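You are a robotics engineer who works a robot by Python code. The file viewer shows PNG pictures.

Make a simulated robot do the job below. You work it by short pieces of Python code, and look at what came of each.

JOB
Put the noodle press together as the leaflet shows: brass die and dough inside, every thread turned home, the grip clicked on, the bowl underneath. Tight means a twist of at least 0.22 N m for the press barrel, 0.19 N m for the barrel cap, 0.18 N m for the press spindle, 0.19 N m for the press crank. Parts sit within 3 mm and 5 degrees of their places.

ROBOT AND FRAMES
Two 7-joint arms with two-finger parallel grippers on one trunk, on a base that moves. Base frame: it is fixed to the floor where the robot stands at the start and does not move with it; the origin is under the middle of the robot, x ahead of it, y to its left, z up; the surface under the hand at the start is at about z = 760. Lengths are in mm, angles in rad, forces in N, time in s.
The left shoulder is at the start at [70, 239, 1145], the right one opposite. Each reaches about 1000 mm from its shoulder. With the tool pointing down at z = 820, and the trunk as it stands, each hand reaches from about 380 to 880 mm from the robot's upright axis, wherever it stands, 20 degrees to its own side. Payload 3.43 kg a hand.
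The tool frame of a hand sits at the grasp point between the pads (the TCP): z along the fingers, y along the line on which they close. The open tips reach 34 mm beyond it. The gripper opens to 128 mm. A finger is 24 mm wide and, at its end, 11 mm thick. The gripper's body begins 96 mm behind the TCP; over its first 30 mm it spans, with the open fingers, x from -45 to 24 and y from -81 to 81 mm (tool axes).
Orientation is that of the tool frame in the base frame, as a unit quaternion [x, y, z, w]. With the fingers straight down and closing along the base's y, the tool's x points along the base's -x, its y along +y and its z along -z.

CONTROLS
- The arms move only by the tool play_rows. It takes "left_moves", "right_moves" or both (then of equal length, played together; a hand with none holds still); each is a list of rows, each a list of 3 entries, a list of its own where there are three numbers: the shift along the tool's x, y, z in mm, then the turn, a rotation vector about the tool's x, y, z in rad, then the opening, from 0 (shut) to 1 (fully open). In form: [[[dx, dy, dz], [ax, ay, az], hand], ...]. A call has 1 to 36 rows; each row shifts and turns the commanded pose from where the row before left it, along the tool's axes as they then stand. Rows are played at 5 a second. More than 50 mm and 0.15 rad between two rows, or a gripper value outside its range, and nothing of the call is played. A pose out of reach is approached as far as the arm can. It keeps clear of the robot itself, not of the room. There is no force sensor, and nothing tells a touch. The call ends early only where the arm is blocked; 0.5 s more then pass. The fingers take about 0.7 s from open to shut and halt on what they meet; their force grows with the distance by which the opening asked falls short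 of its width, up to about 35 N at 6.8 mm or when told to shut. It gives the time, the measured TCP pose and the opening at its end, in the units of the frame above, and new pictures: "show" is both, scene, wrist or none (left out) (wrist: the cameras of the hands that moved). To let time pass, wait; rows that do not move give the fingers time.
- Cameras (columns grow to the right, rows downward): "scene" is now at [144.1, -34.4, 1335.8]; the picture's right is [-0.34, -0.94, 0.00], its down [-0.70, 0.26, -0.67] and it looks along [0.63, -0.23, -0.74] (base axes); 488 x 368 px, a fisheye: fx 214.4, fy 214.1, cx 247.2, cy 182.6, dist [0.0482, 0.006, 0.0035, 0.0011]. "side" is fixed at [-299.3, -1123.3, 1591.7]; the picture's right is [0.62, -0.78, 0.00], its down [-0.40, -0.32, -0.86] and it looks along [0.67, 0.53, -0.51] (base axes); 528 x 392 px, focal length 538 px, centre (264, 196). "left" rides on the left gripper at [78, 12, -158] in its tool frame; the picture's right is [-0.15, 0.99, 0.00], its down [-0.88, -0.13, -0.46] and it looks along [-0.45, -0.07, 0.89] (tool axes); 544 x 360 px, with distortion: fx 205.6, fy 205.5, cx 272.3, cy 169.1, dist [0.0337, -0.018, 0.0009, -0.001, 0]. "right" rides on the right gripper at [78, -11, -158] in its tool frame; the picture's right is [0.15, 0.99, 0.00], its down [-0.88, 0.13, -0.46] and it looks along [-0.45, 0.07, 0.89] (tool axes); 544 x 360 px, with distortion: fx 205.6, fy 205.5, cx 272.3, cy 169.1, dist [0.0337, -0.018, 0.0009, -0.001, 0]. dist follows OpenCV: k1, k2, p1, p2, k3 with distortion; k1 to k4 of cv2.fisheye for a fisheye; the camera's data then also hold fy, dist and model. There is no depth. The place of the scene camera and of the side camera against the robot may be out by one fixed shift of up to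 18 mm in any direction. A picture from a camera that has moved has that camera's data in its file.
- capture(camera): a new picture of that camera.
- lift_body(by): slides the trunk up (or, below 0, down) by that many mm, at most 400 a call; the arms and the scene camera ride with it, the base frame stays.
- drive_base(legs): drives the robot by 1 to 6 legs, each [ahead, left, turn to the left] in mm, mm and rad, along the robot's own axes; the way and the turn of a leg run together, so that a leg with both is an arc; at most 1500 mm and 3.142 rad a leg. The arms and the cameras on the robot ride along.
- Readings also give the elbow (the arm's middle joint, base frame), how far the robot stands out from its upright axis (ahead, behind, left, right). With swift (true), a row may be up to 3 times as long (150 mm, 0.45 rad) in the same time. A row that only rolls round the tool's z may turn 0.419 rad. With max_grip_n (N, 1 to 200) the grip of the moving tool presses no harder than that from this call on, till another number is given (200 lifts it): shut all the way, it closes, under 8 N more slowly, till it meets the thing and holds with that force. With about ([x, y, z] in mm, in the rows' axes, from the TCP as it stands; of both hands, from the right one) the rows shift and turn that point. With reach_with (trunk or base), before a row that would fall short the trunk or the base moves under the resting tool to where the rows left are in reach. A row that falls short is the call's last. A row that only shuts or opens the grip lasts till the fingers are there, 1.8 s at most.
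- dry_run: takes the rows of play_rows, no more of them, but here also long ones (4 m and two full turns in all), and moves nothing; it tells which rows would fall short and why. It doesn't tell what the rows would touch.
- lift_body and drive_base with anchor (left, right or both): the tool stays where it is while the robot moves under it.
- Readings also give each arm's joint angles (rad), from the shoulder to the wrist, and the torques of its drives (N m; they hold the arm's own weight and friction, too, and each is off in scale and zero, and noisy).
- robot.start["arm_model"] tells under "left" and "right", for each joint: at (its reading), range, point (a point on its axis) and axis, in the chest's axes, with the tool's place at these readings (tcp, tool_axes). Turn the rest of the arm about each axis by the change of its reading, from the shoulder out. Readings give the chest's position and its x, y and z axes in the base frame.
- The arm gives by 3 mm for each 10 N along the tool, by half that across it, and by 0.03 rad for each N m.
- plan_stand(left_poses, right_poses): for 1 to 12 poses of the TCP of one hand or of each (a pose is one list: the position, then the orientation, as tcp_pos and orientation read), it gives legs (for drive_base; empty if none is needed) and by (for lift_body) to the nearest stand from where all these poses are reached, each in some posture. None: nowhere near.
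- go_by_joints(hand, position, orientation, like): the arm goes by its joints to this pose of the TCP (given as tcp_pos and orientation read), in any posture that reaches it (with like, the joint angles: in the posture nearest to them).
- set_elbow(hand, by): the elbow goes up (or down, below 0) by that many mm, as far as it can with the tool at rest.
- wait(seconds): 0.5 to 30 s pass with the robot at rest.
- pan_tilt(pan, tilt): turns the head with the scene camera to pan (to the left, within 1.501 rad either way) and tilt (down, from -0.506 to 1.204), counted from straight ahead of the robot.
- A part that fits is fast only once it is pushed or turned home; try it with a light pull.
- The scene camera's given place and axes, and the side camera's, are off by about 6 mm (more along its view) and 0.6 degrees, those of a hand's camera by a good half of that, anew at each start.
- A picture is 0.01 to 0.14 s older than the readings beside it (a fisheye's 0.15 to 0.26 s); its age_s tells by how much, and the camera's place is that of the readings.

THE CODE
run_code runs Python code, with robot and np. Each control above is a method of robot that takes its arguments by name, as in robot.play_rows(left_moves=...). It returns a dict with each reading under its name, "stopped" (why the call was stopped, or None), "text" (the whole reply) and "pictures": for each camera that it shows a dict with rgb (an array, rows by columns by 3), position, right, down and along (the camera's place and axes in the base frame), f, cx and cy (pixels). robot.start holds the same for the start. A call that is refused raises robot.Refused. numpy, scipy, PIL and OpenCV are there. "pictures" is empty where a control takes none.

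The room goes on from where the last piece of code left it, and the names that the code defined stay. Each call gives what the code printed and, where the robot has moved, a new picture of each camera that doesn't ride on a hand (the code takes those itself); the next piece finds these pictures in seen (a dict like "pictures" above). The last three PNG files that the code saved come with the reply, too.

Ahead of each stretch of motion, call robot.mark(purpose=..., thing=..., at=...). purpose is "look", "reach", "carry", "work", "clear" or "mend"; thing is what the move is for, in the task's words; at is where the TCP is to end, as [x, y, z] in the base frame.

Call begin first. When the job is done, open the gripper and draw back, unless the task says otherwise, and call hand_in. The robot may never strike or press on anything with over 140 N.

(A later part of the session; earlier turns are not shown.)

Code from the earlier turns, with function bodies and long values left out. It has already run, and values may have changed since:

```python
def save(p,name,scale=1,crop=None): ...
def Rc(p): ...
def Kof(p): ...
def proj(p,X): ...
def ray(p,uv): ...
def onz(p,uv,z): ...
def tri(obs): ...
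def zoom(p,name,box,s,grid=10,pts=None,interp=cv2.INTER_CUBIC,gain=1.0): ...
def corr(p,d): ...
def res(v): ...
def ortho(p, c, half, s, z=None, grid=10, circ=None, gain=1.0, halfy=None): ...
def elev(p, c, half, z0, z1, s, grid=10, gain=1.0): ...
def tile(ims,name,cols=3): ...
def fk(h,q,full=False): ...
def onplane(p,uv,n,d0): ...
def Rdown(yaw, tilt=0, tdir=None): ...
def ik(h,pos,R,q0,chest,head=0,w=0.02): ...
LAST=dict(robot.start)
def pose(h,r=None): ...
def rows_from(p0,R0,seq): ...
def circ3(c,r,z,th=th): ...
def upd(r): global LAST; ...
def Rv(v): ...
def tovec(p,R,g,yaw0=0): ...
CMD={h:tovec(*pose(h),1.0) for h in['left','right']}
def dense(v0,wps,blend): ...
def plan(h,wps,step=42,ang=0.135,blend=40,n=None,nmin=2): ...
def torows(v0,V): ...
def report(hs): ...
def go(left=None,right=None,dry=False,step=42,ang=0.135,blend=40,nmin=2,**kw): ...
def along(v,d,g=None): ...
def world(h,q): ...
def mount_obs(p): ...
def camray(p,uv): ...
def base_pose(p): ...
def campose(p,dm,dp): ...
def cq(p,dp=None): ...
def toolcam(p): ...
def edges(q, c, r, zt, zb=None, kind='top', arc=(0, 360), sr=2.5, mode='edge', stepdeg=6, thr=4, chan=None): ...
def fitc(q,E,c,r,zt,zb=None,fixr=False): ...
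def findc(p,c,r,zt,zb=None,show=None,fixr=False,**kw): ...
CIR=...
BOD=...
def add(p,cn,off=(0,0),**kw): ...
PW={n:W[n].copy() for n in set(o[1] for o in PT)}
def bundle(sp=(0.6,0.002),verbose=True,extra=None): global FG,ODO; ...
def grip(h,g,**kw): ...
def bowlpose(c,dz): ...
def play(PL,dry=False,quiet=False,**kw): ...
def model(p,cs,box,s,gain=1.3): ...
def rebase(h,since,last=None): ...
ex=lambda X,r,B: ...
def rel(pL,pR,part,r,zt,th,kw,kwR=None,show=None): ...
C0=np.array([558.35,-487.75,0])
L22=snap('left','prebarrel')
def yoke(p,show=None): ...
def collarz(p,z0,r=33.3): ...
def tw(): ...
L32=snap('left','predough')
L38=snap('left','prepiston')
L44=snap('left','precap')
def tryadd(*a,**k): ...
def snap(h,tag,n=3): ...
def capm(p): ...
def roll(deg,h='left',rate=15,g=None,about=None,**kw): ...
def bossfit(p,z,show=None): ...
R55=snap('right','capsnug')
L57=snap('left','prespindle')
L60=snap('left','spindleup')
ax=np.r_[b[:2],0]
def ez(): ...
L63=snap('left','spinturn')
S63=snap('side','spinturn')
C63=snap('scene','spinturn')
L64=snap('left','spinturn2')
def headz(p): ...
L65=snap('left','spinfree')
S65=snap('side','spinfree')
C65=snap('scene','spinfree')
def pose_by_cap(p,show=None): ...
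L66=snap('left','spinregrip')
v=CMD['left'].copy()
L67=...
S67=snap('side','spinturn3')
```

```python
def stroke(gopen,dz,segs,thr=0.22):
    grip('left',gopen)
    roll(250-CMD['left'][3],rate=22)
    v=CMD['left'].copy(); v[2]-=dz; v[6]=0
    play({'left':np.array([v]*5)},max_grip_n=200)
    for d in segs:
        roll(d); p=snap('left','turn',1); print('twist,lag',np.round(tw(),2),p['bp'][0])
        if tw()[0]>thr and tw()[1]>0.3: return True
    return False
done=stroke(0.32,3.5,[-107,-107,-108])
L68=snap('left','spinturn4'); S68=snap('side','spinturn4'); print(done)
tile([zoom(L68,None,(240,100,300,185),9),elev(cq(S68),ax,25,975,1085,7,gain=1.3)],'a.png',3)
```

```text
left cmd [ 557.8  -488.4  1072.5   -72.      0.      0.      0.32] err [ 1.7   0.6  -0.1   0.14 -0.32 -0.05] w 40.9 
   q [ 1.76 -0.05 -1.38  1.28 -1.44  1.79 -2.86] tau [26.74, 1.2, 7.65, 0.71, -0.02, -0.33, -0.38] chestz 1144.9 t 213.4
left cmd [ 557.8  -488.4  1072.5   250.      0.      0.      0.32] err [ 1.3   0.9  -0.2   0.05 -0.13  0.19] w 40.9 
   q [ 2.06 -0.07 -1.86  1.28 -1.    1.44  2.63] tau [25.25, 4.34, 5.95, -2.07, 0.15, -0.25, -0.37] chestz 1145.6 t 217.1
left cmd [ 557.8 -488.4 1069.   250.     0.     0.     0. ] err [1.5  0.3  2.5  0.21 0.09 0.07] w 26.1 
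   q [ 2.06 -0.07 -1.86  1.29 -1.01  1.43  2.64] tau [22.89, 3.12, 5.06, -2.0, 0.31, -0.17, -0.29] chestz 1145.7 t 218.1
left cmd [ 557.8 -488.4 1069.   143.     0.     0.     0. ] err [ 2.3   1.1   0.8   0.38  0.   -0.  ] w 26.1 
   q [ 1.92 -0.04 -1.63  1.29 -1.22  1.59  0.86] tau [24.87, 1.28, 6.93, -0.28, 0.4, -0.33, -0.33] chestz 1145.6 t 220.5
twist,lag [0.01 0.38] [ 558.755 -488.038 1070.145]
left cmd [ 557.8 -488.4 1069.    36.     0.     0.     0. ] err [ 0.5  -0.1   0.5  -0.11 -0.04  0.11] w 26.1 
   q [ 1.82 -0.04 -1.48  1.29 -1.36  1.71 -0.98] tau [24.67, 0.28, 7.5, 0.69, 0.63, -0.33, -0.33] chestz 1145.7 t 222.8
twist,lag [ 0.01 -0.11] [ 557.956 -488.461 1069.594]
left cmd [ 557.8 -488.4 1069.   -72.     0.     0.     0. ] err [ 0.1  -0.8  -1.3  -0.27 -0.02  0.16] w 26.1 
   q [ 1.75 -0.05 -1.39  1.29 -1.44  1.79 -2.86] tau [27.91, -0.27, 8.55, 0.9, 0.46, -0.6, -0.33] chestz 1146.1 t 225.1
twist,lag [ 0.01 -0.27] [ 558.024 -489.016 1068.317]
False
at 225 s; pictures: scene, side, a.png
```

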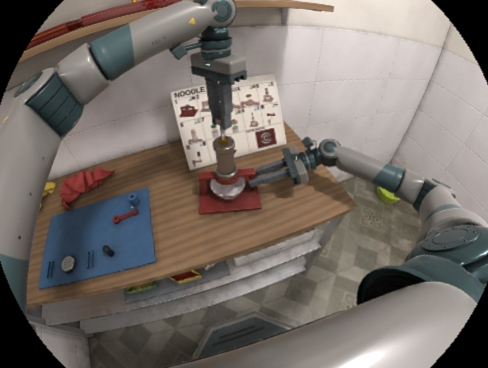

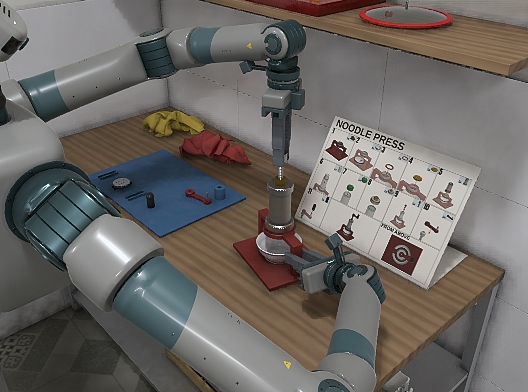

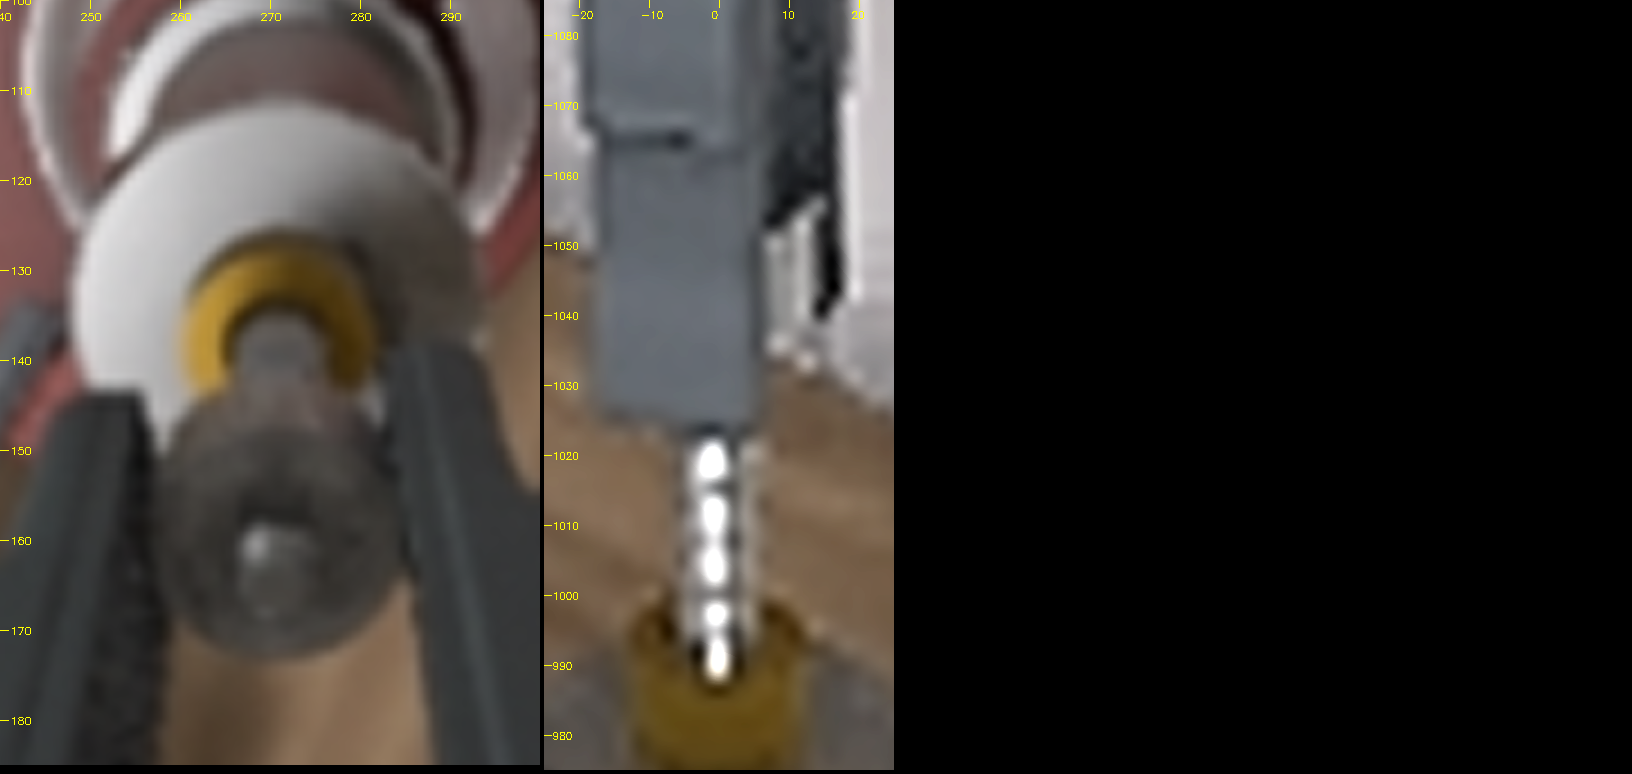

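```python
done=stroke(0.32,3.5,[-107,-107,-108])
L69=snap('left','spinturn5'); S69=snap('side','spinturn5'); print(done)
tile([zoom(L69,None,(240,100,300,185),9),elev(cq(S69),ax,25,975,1085,7,gain=1.3)],'a.png',3)
```

```text
left cmd [ 557.8  -488.4  1069.    -72.      0.      0.      0.32] err [-0.6   0.3  -0.4  -0.27 -0.02  0.16] w 40.6 
   q [ 1.76 -0.05 -1.39  1.29 -1.44  1.79 -2.86] tau [25.26, 1.85, 7.69, -0.42, 0.23, -0.18, -0.34] chestz 1146.2 t 225.8
left cmd [ 557.8  -488.4  1069.    250.      0.      0.      0.32] err [ 1.2   0.1  -0.8  -0.11  0.09  0.07] w 40.6 
   q [ 2.06 -0.07 -1.86  1.29 -1.01  1.43  2.64] tau [25.16, 4.7, 6.18, -3.11, 0.13, -0.16, -0.34] chestz 1145.1 t 229.7
left cmd [ 557.8 -488.4 1065.5  250.     0.     0.     0. ] err [ 1.1   0.4   2.6  -0.11  0.09  0.07] w 26.0 
   q [ 2.06 -0.06 -1.86  1.29 -1.01  1.43  2.64] tau [23.51, 4.17, 5.69, -2.05, 0.06, -0.07, -0.24] chestz 1145.1 t 230.7
left cmd [ 557.8 -488.4 1065.5  143.     0.     0.     0. ] err [ 0.6  -0.3   0.8   0.17  0.22 -0.07] w 26.0 
   q [ 1.91 -0.04 -1.63  1.29 -1.23  1.59  0.86] tau [23.04, 1.16, 7.01, 0.14, 0.39, -0.41, -0.39] chestz 1145.1 t 233.1
twist,lag [0.07 0.17] [ 558.395 -488.772 1067.116]
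left cmd [ 557.8 -488.4 1065.5   36.     0.     0.     0. ] err [ 0.4   1.    0.7  -0.11 -0.07 -0.14] w 26.0 
   q [ 1.81 -0.04 -1.48  1.29 -1.36  1.71 -0.99] tau [25.09, 1.81, 6.77, 0.28, 0.32, 0.06, -0.49] chestz 1145.1 t 235.4
twist,lag [ 0.17 -0.11] [ 558.459 -487.864 1066.388]
left cmd [ 557.8 -488.4 1065.5  -72.     0.     0.     0. ] err [ 1.1   0.1  -1.4  -0.43 -0.05  0.32] w 26.0 
   q [ 1.75 -0.05 -1.39  1.29 -1.44  1.79 -2.86] tau [27.11, 0.19, 8.21, 0.29, -0.42, -0.97, -0.38] chestz 1145.1 t 237.7
twist,lag [ 0.06 -0.43] [ 559.192 -488.027 1065.131]
False
at 238 s; pictures: scene, side, a.png
```

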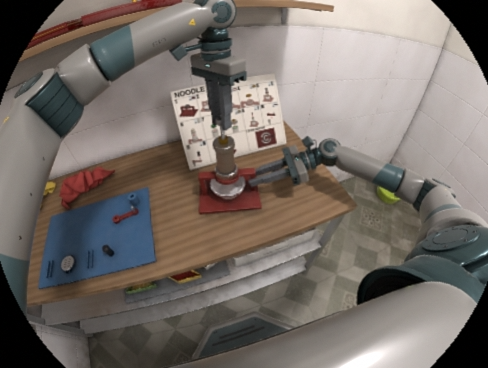

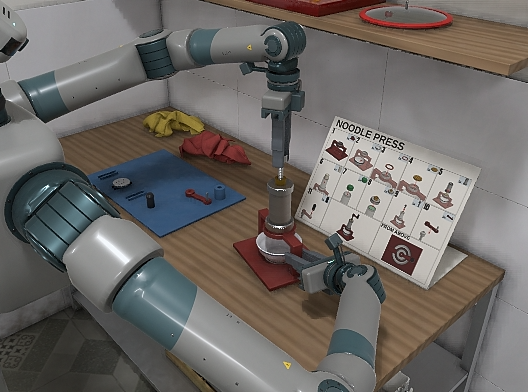

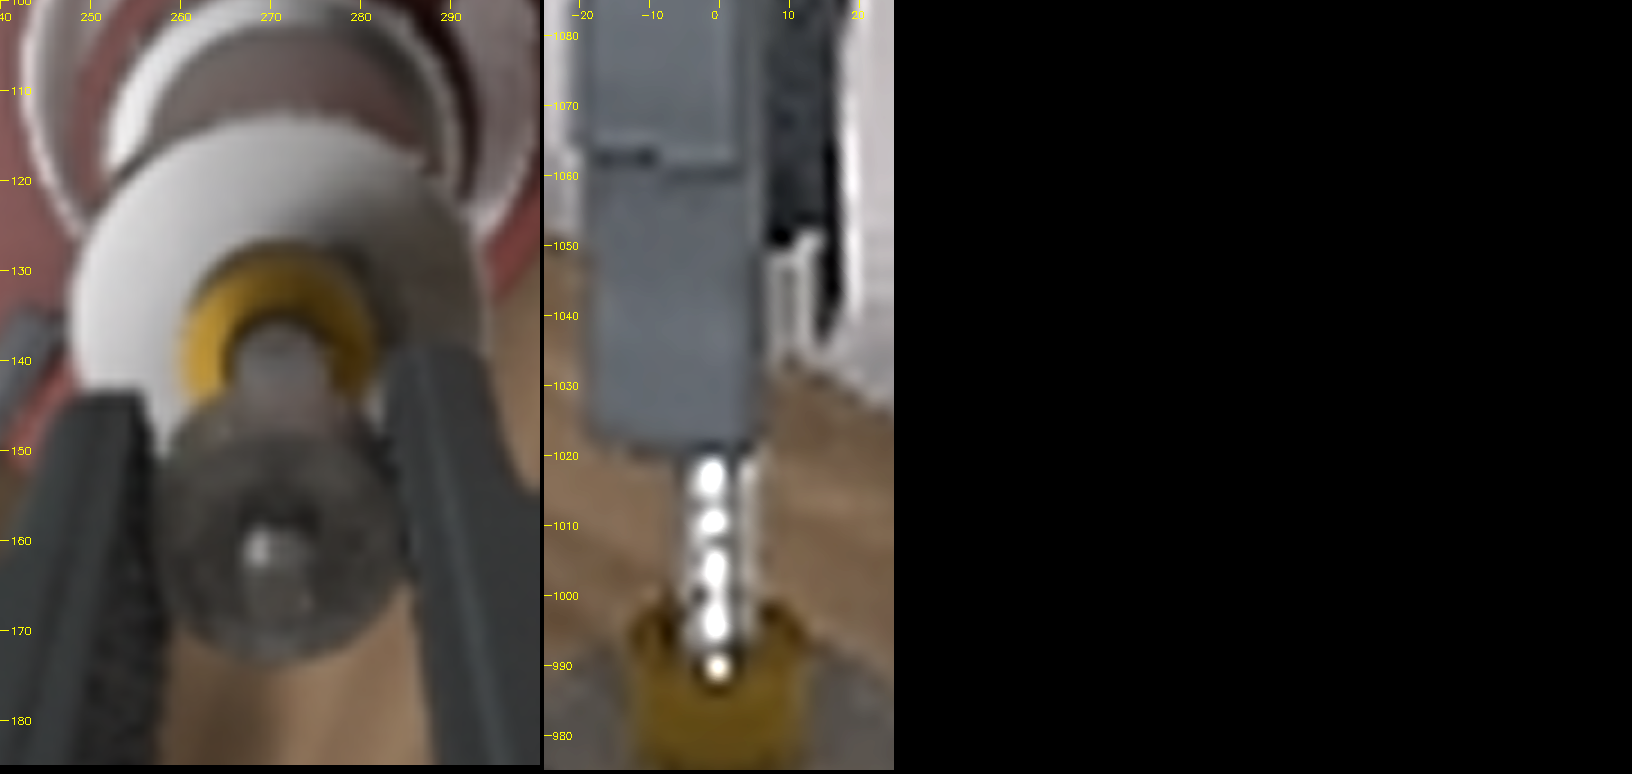

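```python
done=stroke(0.32,3.3,[-107,-107,-108])
if not done: done=stroke(0.32,2.5,[-80,-60,-60,-60,-62])
L70=snap('left','spinturn6'); S70=snap('side','spinturn6'); print(done)
tile([zoom(L70,None,(240,100,300,185),9),elev(cq(S70),ax,25,975,1085,7,gain=1.3)],'a.png',3)
```

```text
left cmd [ 557.8  -488.4  1065.5   -72.      0.      0.      0.32] err [ 1.2  -1.1  -1.1  -0.02  0.04  0.25] w 41.1 
   q [ 1.75 -0.05 -1.39  1.28 -1.44  1.79 -2.86] tau [27.39, 2.45, 6.92, 0.68, 0.27, -0.08, -0.32] chestz 1145.1 t 238.2
left cmd [ 557.8  -488.4  1065.5   250.      0.      0.      0.32] err [ 0.9  -1.6  -0.5   0.05  0.03  0.16] w 41.1 
   q [ 2.05 -0.07 -1.85  1.29 -1.02  1.44  2.64] tau [26.7, 4.49, 6.47, -3.25, 0.1, -0.18, -0.37] chestz 1145.0 t 242.0
left cmd [ 557.8 -488.4 1062.2  250.     0.     0.     0. ] err [ 0.7  -1.4   2.7   0.05  0.03  0.16] w 25.8 
   q [ 2.05 -0.07 -1.85  1.29 -1.02  1.43  2.64] tau [22.41, 3.5, 4.82, -1.23, 0.12, 0.1, -0.33] chestz 1145.1 t 243.1
left cmd [ 557.8 -488.4 1062.2  143.     0.     0.     0. ] err [ 1.1   0.4   2.3   0.17  0.11 -0.04] w 25.8 
   q [ 1.91 -0.04 -1.63  1.3  -1.24  1.59  0.86] tau [23.89, 1.08, 7.66, -1.14, -0.06, -0.96, -0.33] chestz 1145.4 t 245.5
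twist,lag [0.01 0.17] [ 558.131 -487.99  1064.283]
left cmd [ 557.8 -488.4 1062.2   36.     0.     0.     0. ] err [-0.1   1.    0.5   0.47 -0.11 -0.04] w 26.0 
   q [ 1.81 -0.04 -1.48  1.3  -1.36  1.7  -0.97] tau [24.63, 1.66, 7.84, 1.49, 0.16, -0.17, -0.65] chestz 1145.2 t 247.8
twist,lag [0.33 0.47] [ 558.158 -487.805 1063.169]
True
at 248 s; pictures: scene, side, a.png
```

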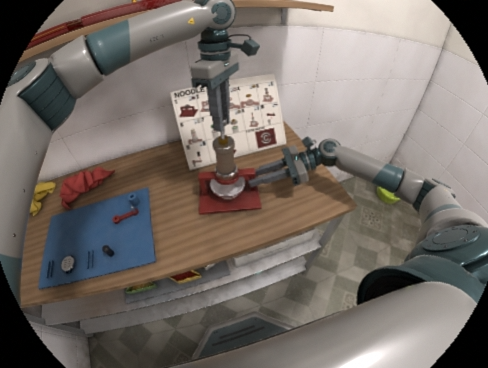

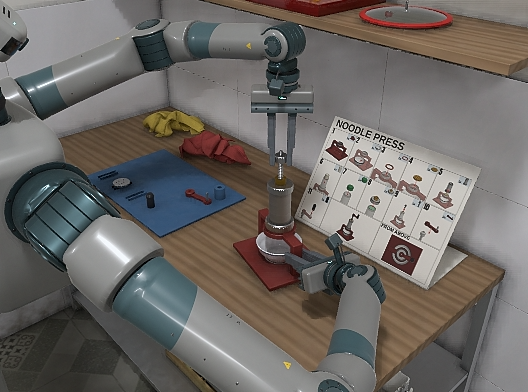

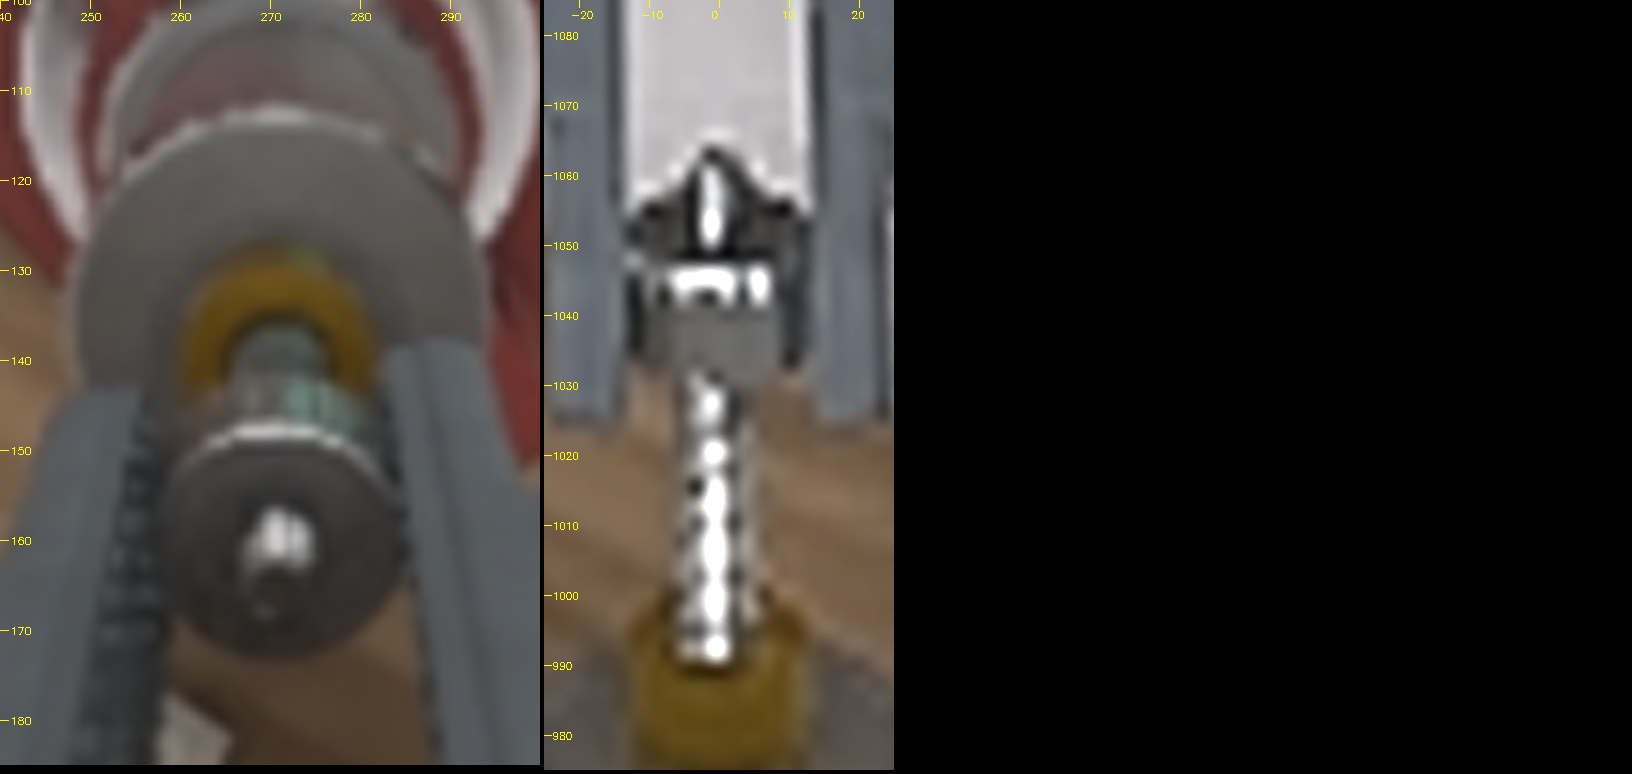

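```python
roll(-12,rate=6); print('twist,lag',np.round(tw(),2))
L71=snap('left','spinsnug'); print(L71['bp'][0])
```

```text
left cmd [ 557.8 -488.4 1062.2   24.     0.     0.     0. ] err [-0.1   0.9   0.4   0.71 -0.22 -0.05] w 25.6 
   q [ 1.8  -0.04 -1.47  1.29 -1.38  1.72 -1.18] tau [25.05, 1.75, 6.87, 0.21, -0.28, -0.34, -0.8] chestz 1145.2 t 248.8
twist,lag [0.48 0.71]
[ 557.904 -488.007 1062.479]
at 249 s; pictures: scene, side
```

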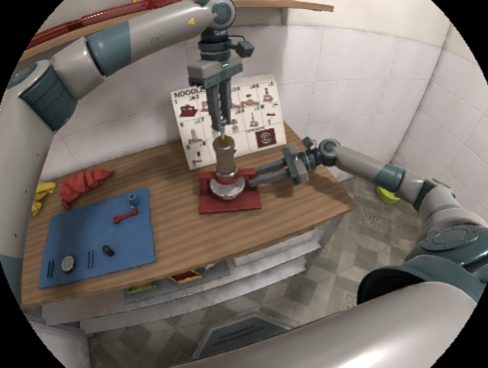

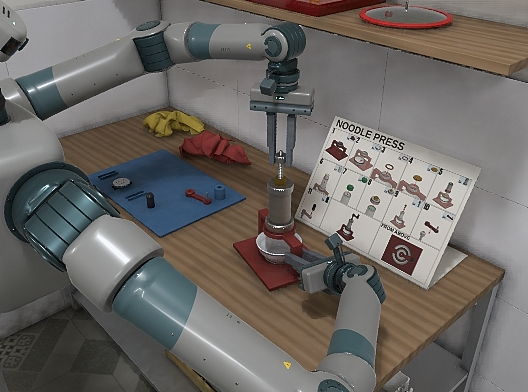

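```python
robot.mark(purpose='clear',thing='press spindle',at=[558,-488,1115])
grip('left',0.32)
L72=snap('left','spinfree2'); S72=snap('side','spinfree2'); C72=snap('scene','spinfree2'); sh=[]
for z in [1049,1050.5,1052]: print(z,findc(L72,C0,13.8,z,arc=[(110,250)],mode='edge',sr=2,fixr=True,show=sh if z==1049 else None)[1],findc(L72,C0,13.3,z,arc=[(-70,70)],mode='ridge',sr=2,fixr=True,show=sh if z==1049 else None)[1])
print(pose_by_cap(L72),L72['bp'][0])
kr=dict(chan=(1,0,-1),mode='down',sr=2.5,stepdeg=10,show=sh)
def absarc(p,c,a0,a1):
    q=cq(p); b=np.degrees(np.arctan2(q['position'][1]-c[1],q['position'][0]-c[0])); return [(a0-b,a1-b)]
BOD['hub']=[638.8,-100.8,782,782]; CIR['hub']=['hub',13]; BOD['knob']=[638.4,-170.7,775,775]; CIR['knob']=['knob',11]
kr.pop('show')
for p in [L22,L38,L44,L57,L60,L32]:
    tryadd(p,'hub',arc=(80,280),**kr)
for p,arc in [(L22,absarc(L22,BOD['knob'],150,390)),(L38,absarc(L38,BOD['knob'],170,380)),(L44,absarc(L44,BOD['knob'],230,300))]: tryadd(p,'knob',arc=arc,**kr)
tile(sh,'a.png',5)
tile([elev(cq(p),c,25,755,815,9,gain=1.5) for p in [R55,S72] for c in [BOD['hub'],BOD['knob'],PW['griptop']]],'b.png',3)
zoom(L72,'c.png',(240,110,300,185),9)
```

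```text
left cmd [ 557.8  -488.4  1062.2    24.      0.      0.      0.32] err [ 1.3  -1.   -1.3   0.01 -0.14  0.09] w 40.8 
   q [ 1.8  -0.04 -1.47  1.29 -1.38  1.72 -1.19] tau [26.69, 0.82, 7.69, -0.13, 0.08, -0.34, -0.35] chestz 1145.2 t 250.0
1049 [ 559.534 -487.922   13.8  ] [ 559.763 -488.334   13.3  ]
1050.5 [ 558.73  -488.187   13.8  ] [ 559.234 -488.475   13.3  ]
1052 [ 557.877 -488.387   13.8  ] [ 558.682 -488.578   13.3  ]
(array([ 557.666, -488.481]), array([ 558.564, -488.693])) [ 558.539 -489.288 1062.297]
left prebarrel hub [ 639.31 -100.86   13.95] 20 0.08
left prepiston hub [ 639.29 -100.88   14.14] 17 0.02
left precap hub [ 639.09 -100.47   13.91] 19 0.1
left prespindle hub [ 639.52 -101.34   13.87] 20 0.01
left spindleup hub [ 638.59 -100.74   13.76] 20 0.01
left predough hub [640.77 -99.7   14.17] 16 0.05
left prebarrel knob [ 639.44 -170.55   12.02] 24 0.1
left prepiston knob [ 638.79 -171.69   12.02] 21 0.11
left precap knob [ 636.82 -172.24   11.09] 7 0.0
at 250 s; pictures: scene, side, a.png, b.png, c.png
```

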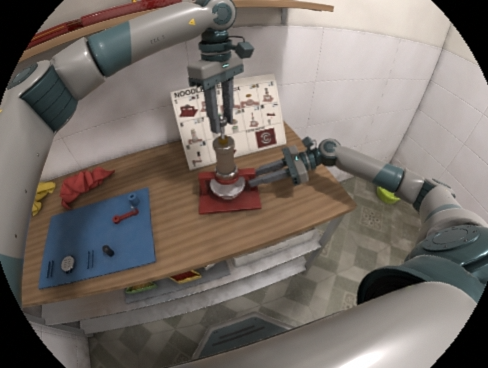

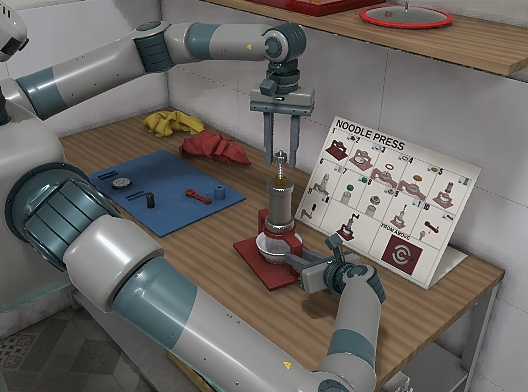

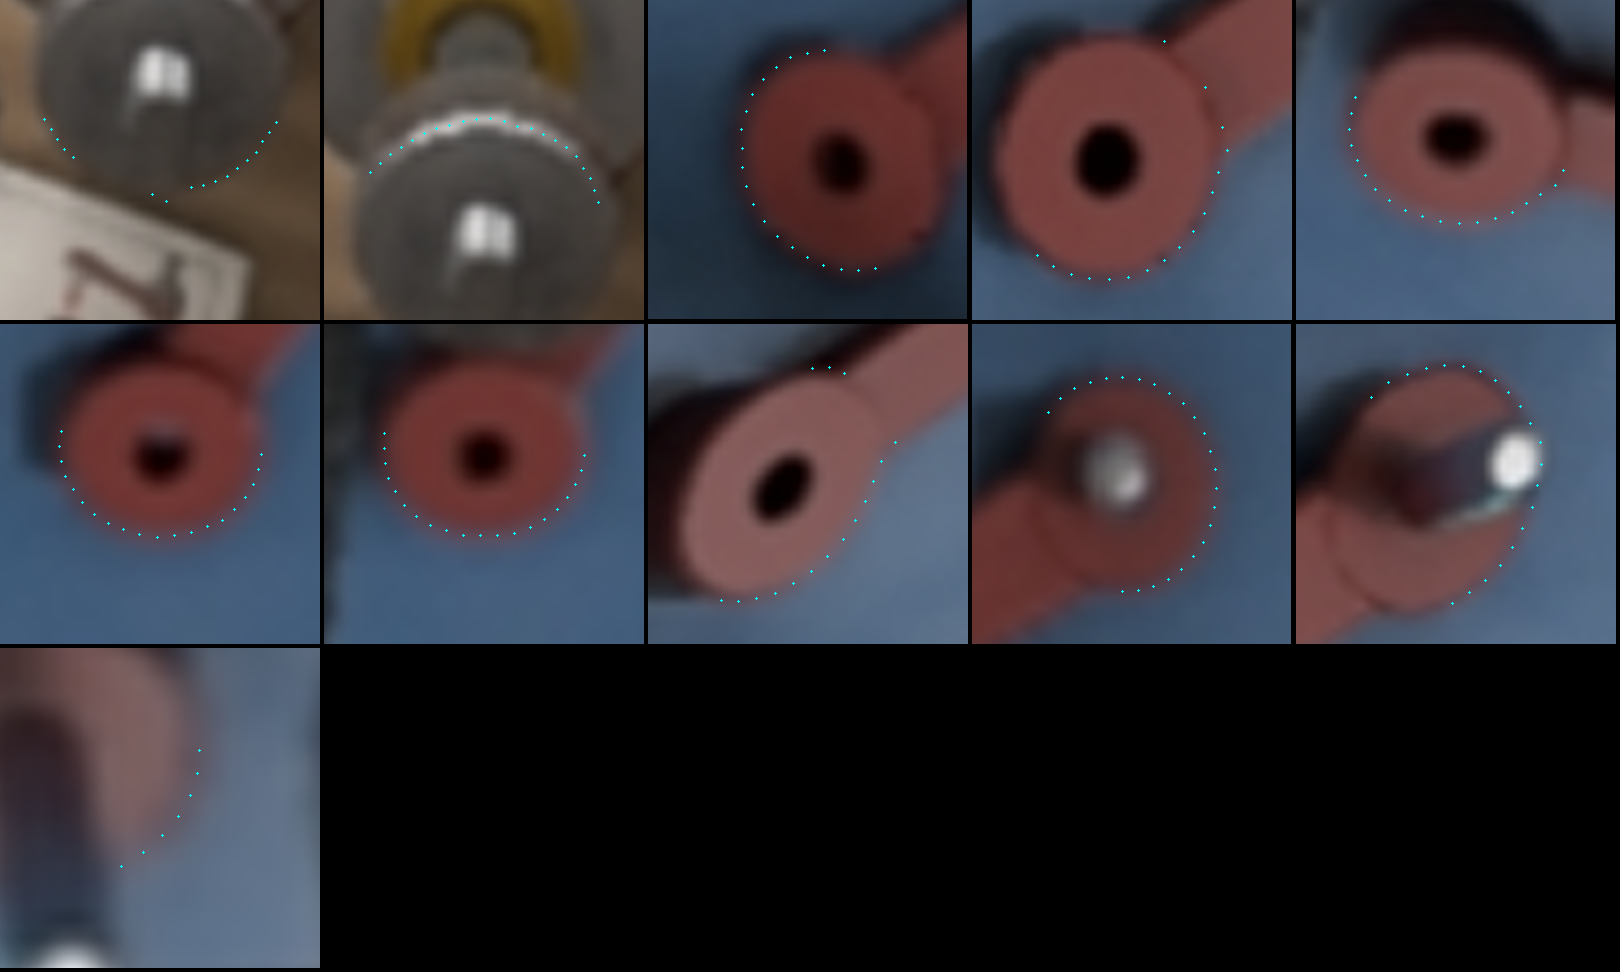

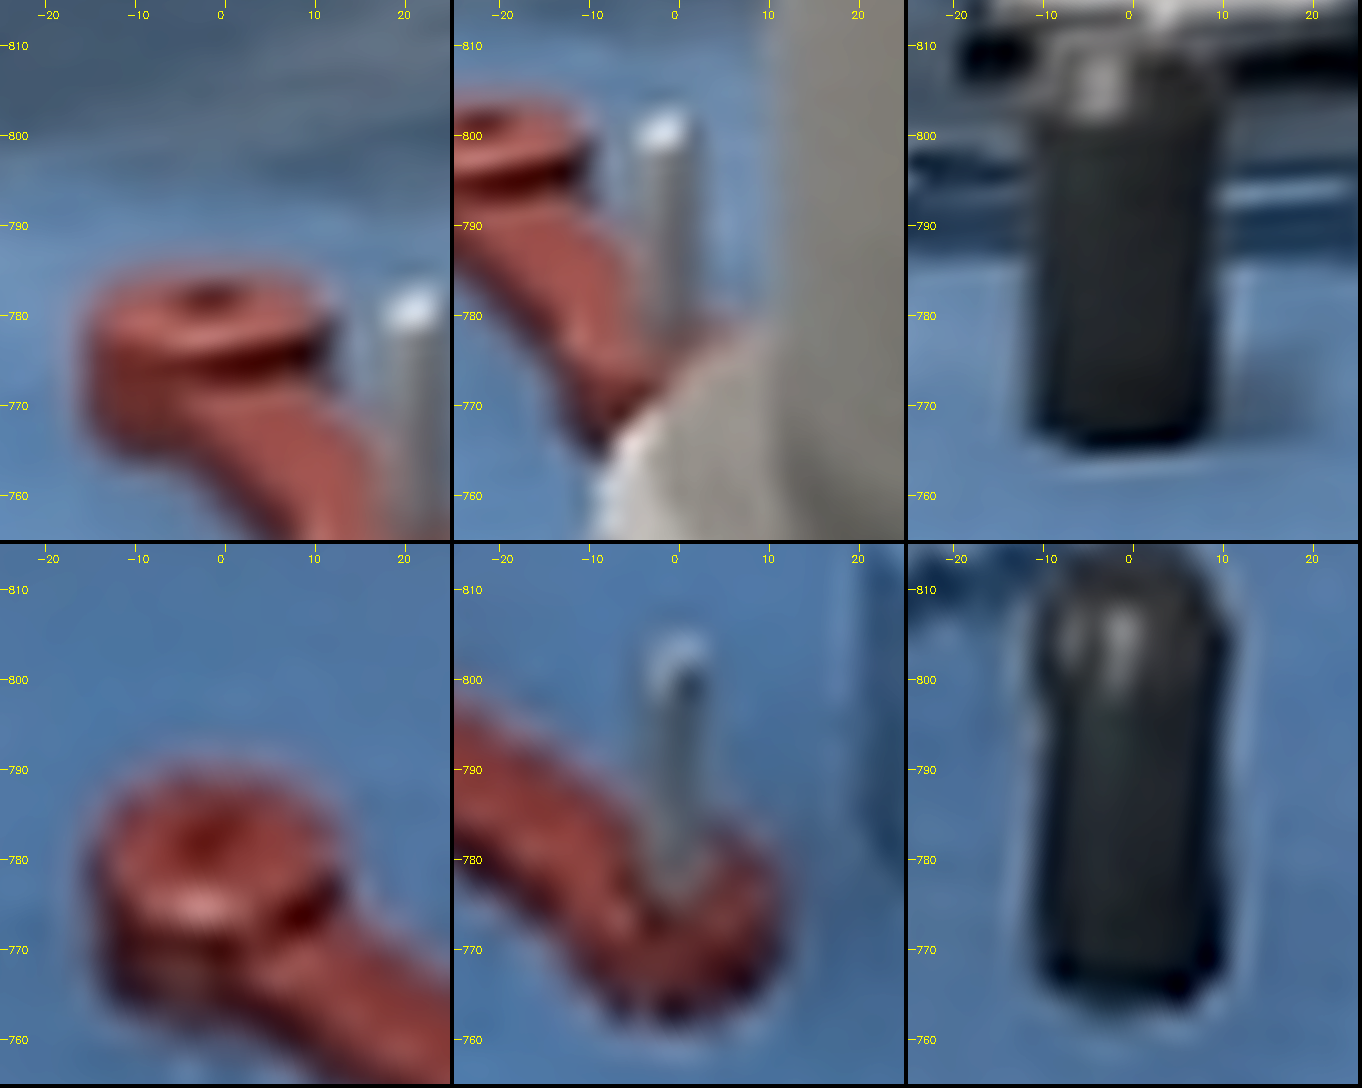

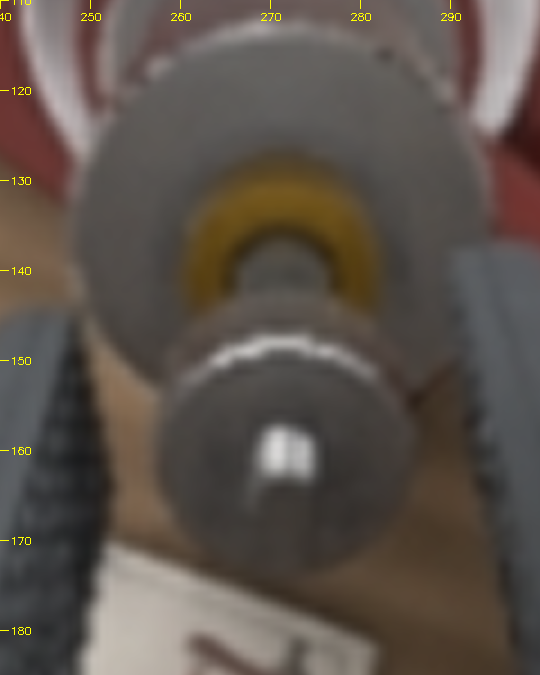

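```python
v0=CMD['left'].copy(); vk=np.array([638.0,-100.6,842,269.7,0,0,0.34])
robot.mark(purpose='reach',thing='press crank',at=[639,-101,803])
go(left=[v0+[0,0,62,12,0,0,0],np.array([590,-340,1100,110,0,0,0.34]),np.array([634,-115,930,235,0,0,0.34]),vk],blend=[20,70,50])
L73=snap('left','precrank'); sh=[]
a=findc(L73,BOD['hub'],13.95,782,arc=[(60,135),(225,300)],chan=(1,0,-1),mode='down',sr=2.5,show=sh)[1]
hole=findc(L73,BOD['hub'],3.6,782,chan=(1,0,0),mode='up',sr=2,stepdeg=15,show=sh)[1]
k=findc(L73,BOD['knob'],12,776,arc=[(60,140),(220,300)],chan=(1,0,-1),mode='down',sr=2.5,show=sh)[1]
print(a,hole,k,L73['bp'][0],np.degrees(np.arctan2(*(k-a)[1::-1])))
tile(sh,'b.png'); zoom(L73,'a.png',(215,100,325,215),8,gain=1.3)
```

```text
left cmd [ 638.   -100.6   842.    269.7     0.      0.      0.34] err [ 1.2   0.8  -0.3  -0.35 -0.24  0.08] w 42.9 
   q [ 1.75  0.76 -2.01  1.79 -1.51  1.24  2.72] tau [24.17, -2.56, 8.46, 1.84, -0.05, -0.3, -0.21] chestz 1142.5 t 257.5
[ 638.832 -100.346   13.817] [ 638.63  -100.305    3.694] [ 638.525 -170.561   12.136] [639.048 -99.779 842.266] -90.25024003112067
at 257 s; pictures: scene, side, b.png, a.png
```

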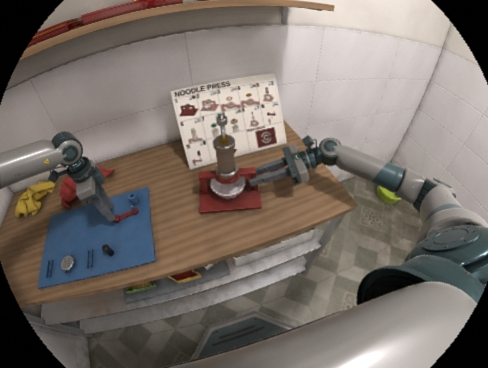

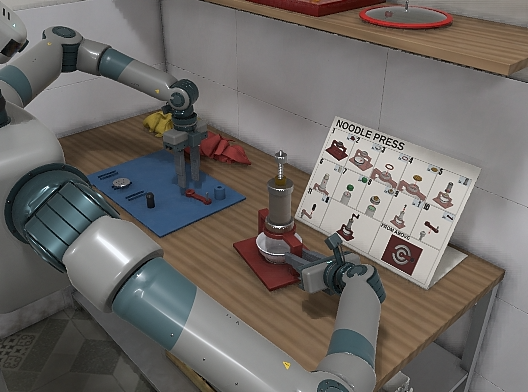

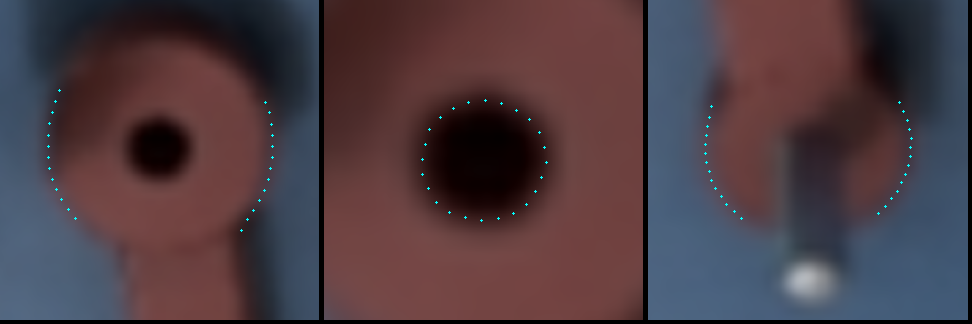

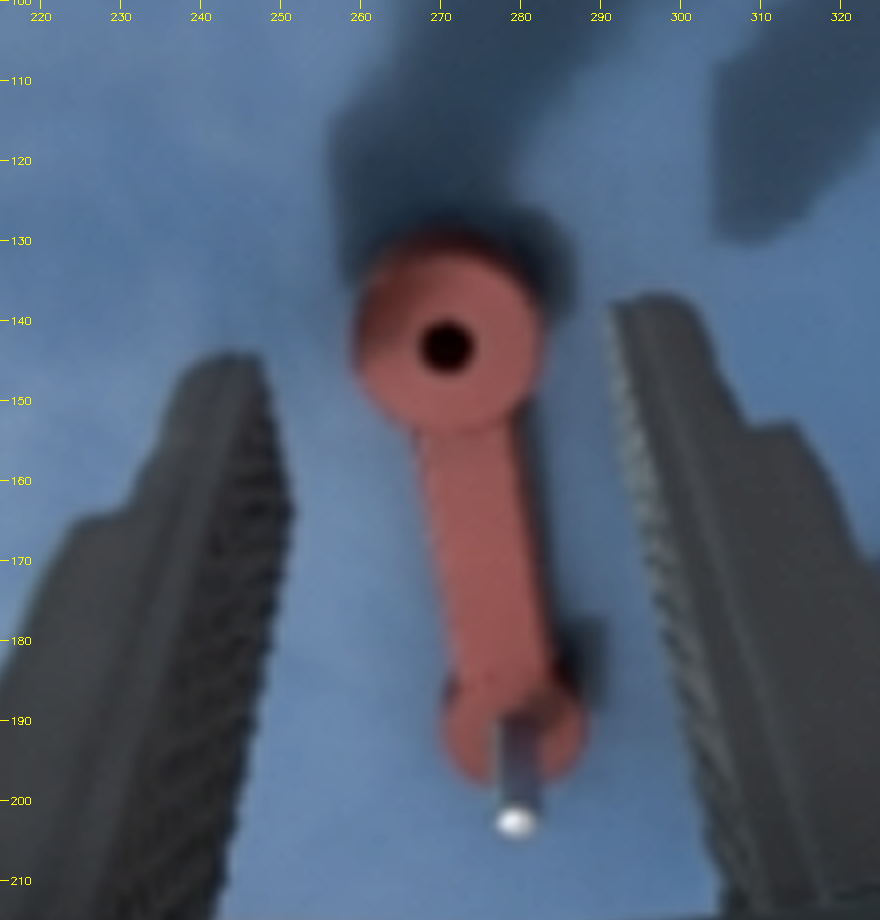

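```python
vk=np.array([637.75,-101.1,803,269.7,0,0,0.33])
go(left=[vk],step=16)
L74=snap('left','atcrank')
def holefit(p,z,show=None): return findc(p,p['bp'][0],3.7,z,chan=(1,0,0),mode='up',sr=2.5,stepdeg=15,show=show)[1]
hole=holefit(L74,782); print(hole,L74['bp'][0]); assert np.hypot(*(hole[:2]-L74['bp'][0][:2]))<2
grip('left',0,max_grip_n=200)
L75=snap('left','crankheld'); assert 23<LAST['left_width']<30
zk=782-(L74['bp'][0][2]+L75['bp'][0][2])/2; print('hub top',zk,holefit(L75,L75['bp'][0][2]+zk),L75['bp'][0])
v0=CMD['left'].copy(); vn=np.array([557.7,-488.4,1111,256,0,0,0])
robot.mark(purpose='carry',thing='press crank',at=[558,-488,1090])
go(left=[v0+[0,0,90,0,0,0,0],np.array([585,-260,1110,262,0,0,0]),np.array([558,-470,1138,256,0,0,0]),vn],blend=[45,70,20])
L76=snap('left','crankpre'); S76=snap('side','crankpre'); C76=snap('scene','crankpre')
tile([zoom(L75,None,(240,105,305,225),7,gain=1.3),zoom(L76,None,(240,105,305,225),7)],'a.png',2)
ax=np.array([558.4,-488.4,0])
tile([elev(cq(p),ax,70,1020,1125,6,gain=g) for p,g in [(S76,1.3),(C76,1.0)]],'b.png',2)
```

```text
left cmd [ 637.75 -101.1   803.    269.7     0.      0.      0.33] err [ 2.35 -0.7   0.8  -0.35 -0.24  0.08] w 42.9 
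   q [ 1.68  0.75 -2.02  1.77 -1.56  1.19  2.73] tau [23.85, -2.27, 8.41, 1.51, 0.1, -0.36, -0.29] chestz 1142.5 t 259.1
[ 638.804 -101.744    3.861] [ 639.337 -102.047  804.222]
left cmd [ 637.75 -101.1   803.    269.7     0.      0.      0.  ] err [ 2.75 -0.4   0.7  -0.35 -0.08 -0.08] w 27.2 
   q [ 1.68  0.75 -2.02  1.77 -1.56  1.19  2.73] tau [24.31, -0.12, 8.87, 1.34, -0.09, -0.39, -0.28] chestz 1142.5 t 259.7
hub top -21.940513503374405 [ 640.237 -101.08     3.908] [ 640.248 -101.107  803.659]
left cmd [ 557.7 -488.4 1111.   256.     0.     0.     0. ] err [ 0.8  -2.   -0.2  -0.22 -0.02 -0.16] w 27.2 
   q [ 2.03 -0.06 -1.71  1.23 -1.08  1.57  2.75] tau [25.35, 3.51, 7.11, -2.26, 0.03, -0.42, -0.34] chestz 1144.7 t 263.4
at 263 s; pictures: scene, side, a.png, b.png
```

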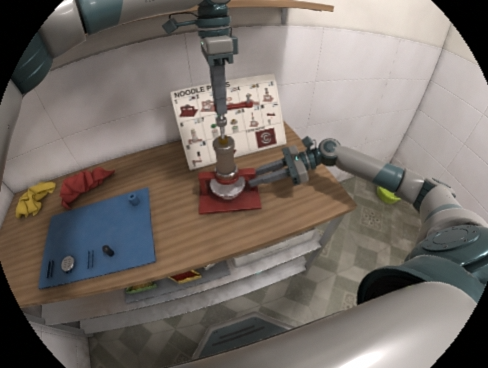

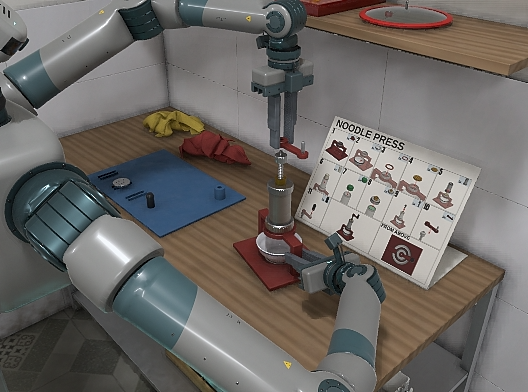

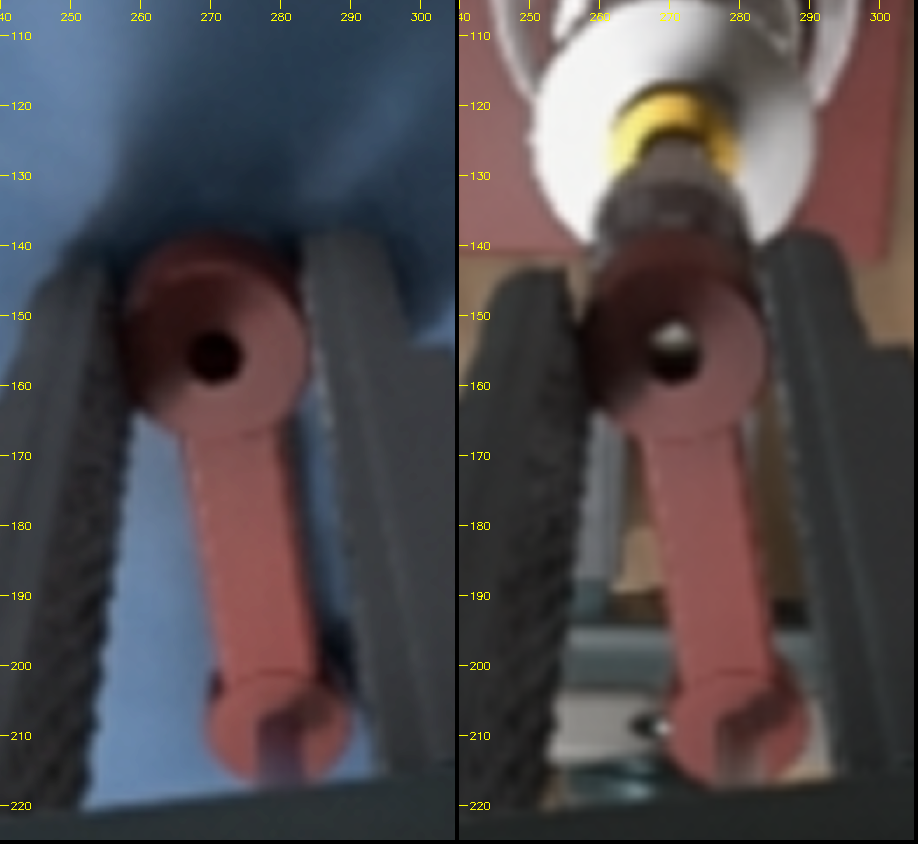

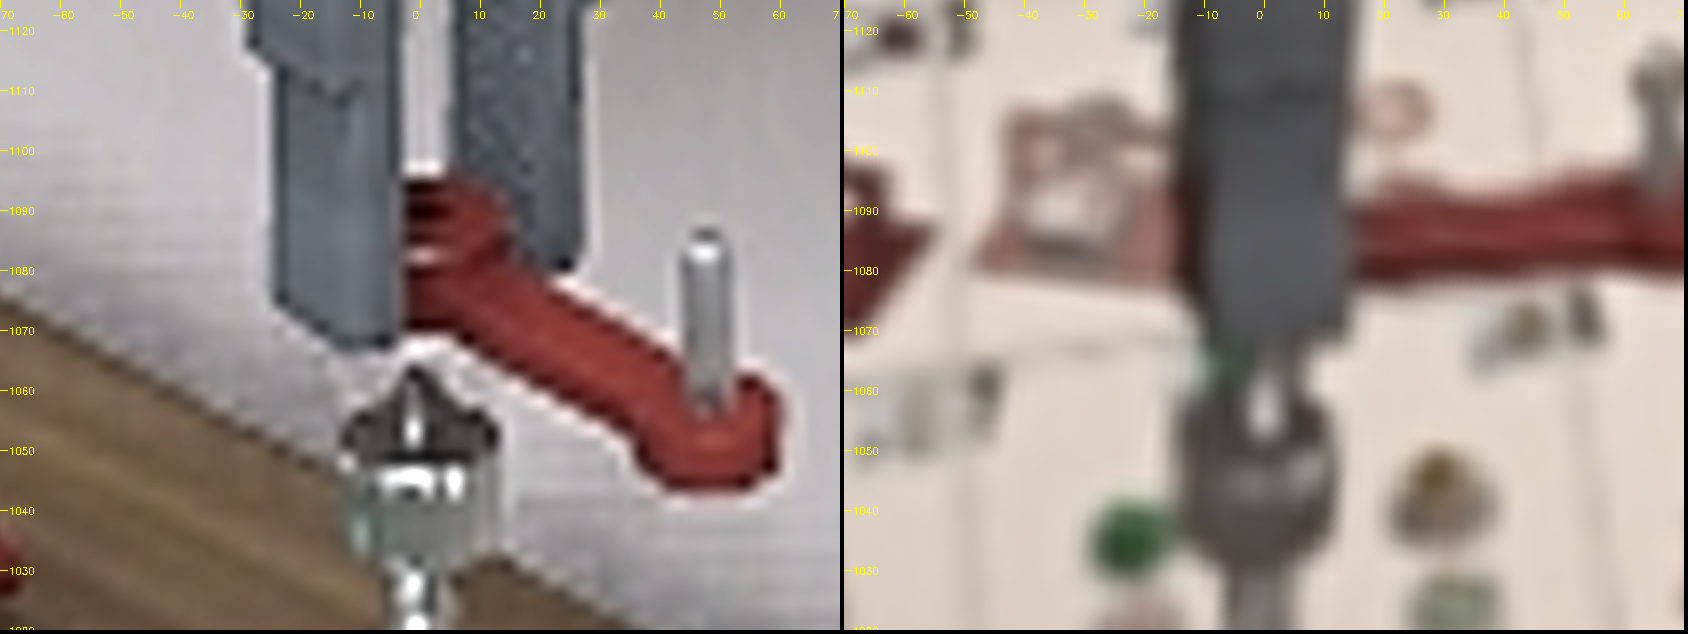

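```python
def axisfit(p,sh=None):
    c=findc(p,ax,29.7,978.5,arc=[(25,110),(250,335)],mode='down',sr=2,fixr=True,show=sh)[1][:2]
    b=findc(p,ax,12.67,994,arc=[(-80,80)],mode='down',chan=(1,0.3,-1.3),sr=2,fixr=True,show=sh,stepdeg=10)[1][:2]
    h=findc(p,ax,13.5,1036,arc=[(50,85),(275,310)],mode='up',sr=2,fixr=True,show=sh)[1][:2]
    print('cap',c,'boss',b,'head',h,'yoke',yoke(p),'tcp',p['bp'][0]); return c,b,h
sh=[]; axisfit(L76,sh); print('hub',findc(L76,L76['bp'][0],13.9,L76['bp'][0][2]+zk,arc=[(125,150),(210,235)],chan=(1,0,-1),mode='down',sr=2,fixr=True,show=sh)[1])
tile(sh,'a.png',4)
zoom(L76,'b.png',(245,100,297,175),12,gain=1.8,pts=proj(cq(L76),np.vstack([circ3(ax,13.7,1051),circ3(ax,13.7,1036),circ3(ax,12.67,994)])[::2]))
```

```text
cap [ 558.414 -489.226] boss [ 558.399 -487.868] head [ 557.965 -489.605] yoke [ 557.893 -488.415] tcp [ 558.304 -490.319 1110.383]
hub [ 558.088 -490.253   13.9  ]
at 263 s; pictures: a.png, b.png
```

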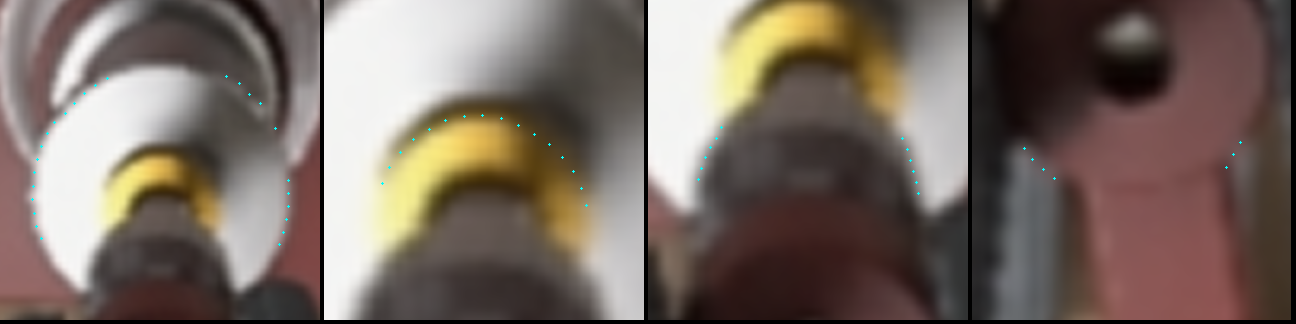

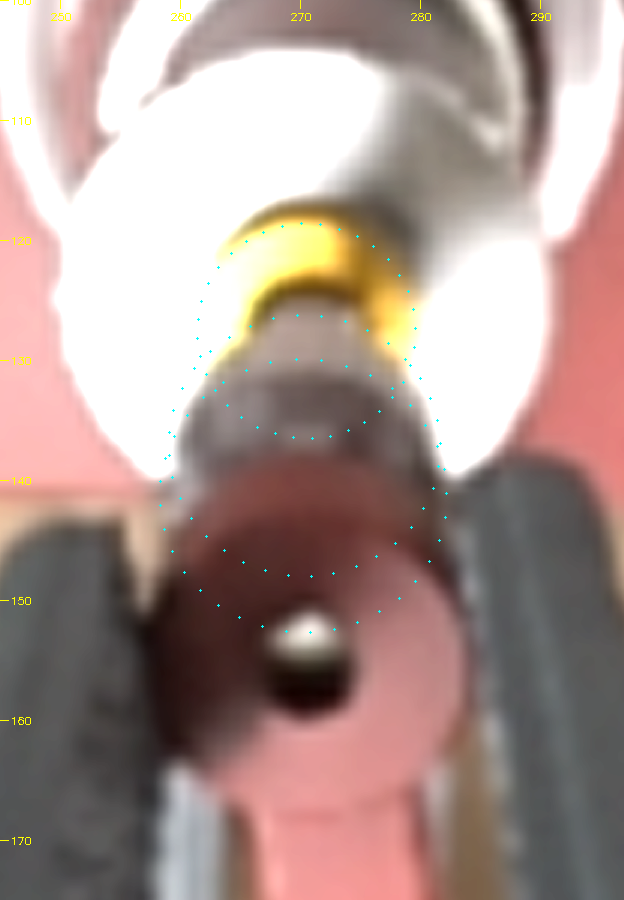

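```python
go(left=[CMD['left']+[0.1,1.3,-8,0,0,0,0]],step=5)
L77=snap('left','crankpre2'); S77=snap('side','crankpre2'); C77=snap('scene','crankpre2'); axisfit(L77)
tile([zoom(L77,None,(245,100,297,175),8.4,gain=1.8,pts=proj(cq(L77),np.vstack([circ3(L77['bp'][0],12.7,1051),circ3(L77['bp'][0],13.7,1036),circ3(L77['bp'][0],12.67,994)])[::2]))]+[elev(cq(p),ax,35,1020,1110,7,gain=g) for p,g in [(S77,1.3),(C77,1.0)]],'a.png',3)
```

```text
left cmd [ 557.8 -487.1 1103.   256.     0.     0.     0. ] err [ 1.1  -1.8   0.6  -0.22 -0.02 -0.16] w 27.2 
   q [ 2.03 -0.05 -1.72  1.24 -1.09  1.56  2.76] tau [25.1, 3.77, 6.8, -2.27, 0.07, -0.33, -0.28] chestz 1144.7 t 264.4
cap [ 558.013 -489.864] boss [ 558.21  -488.347] head [ 557.82  -489.652] yoke [ 557.542 -489.011] tcp [ 558.428 -488.736 1103.837]
at 264 s; pictures: scene, side, a.png
```

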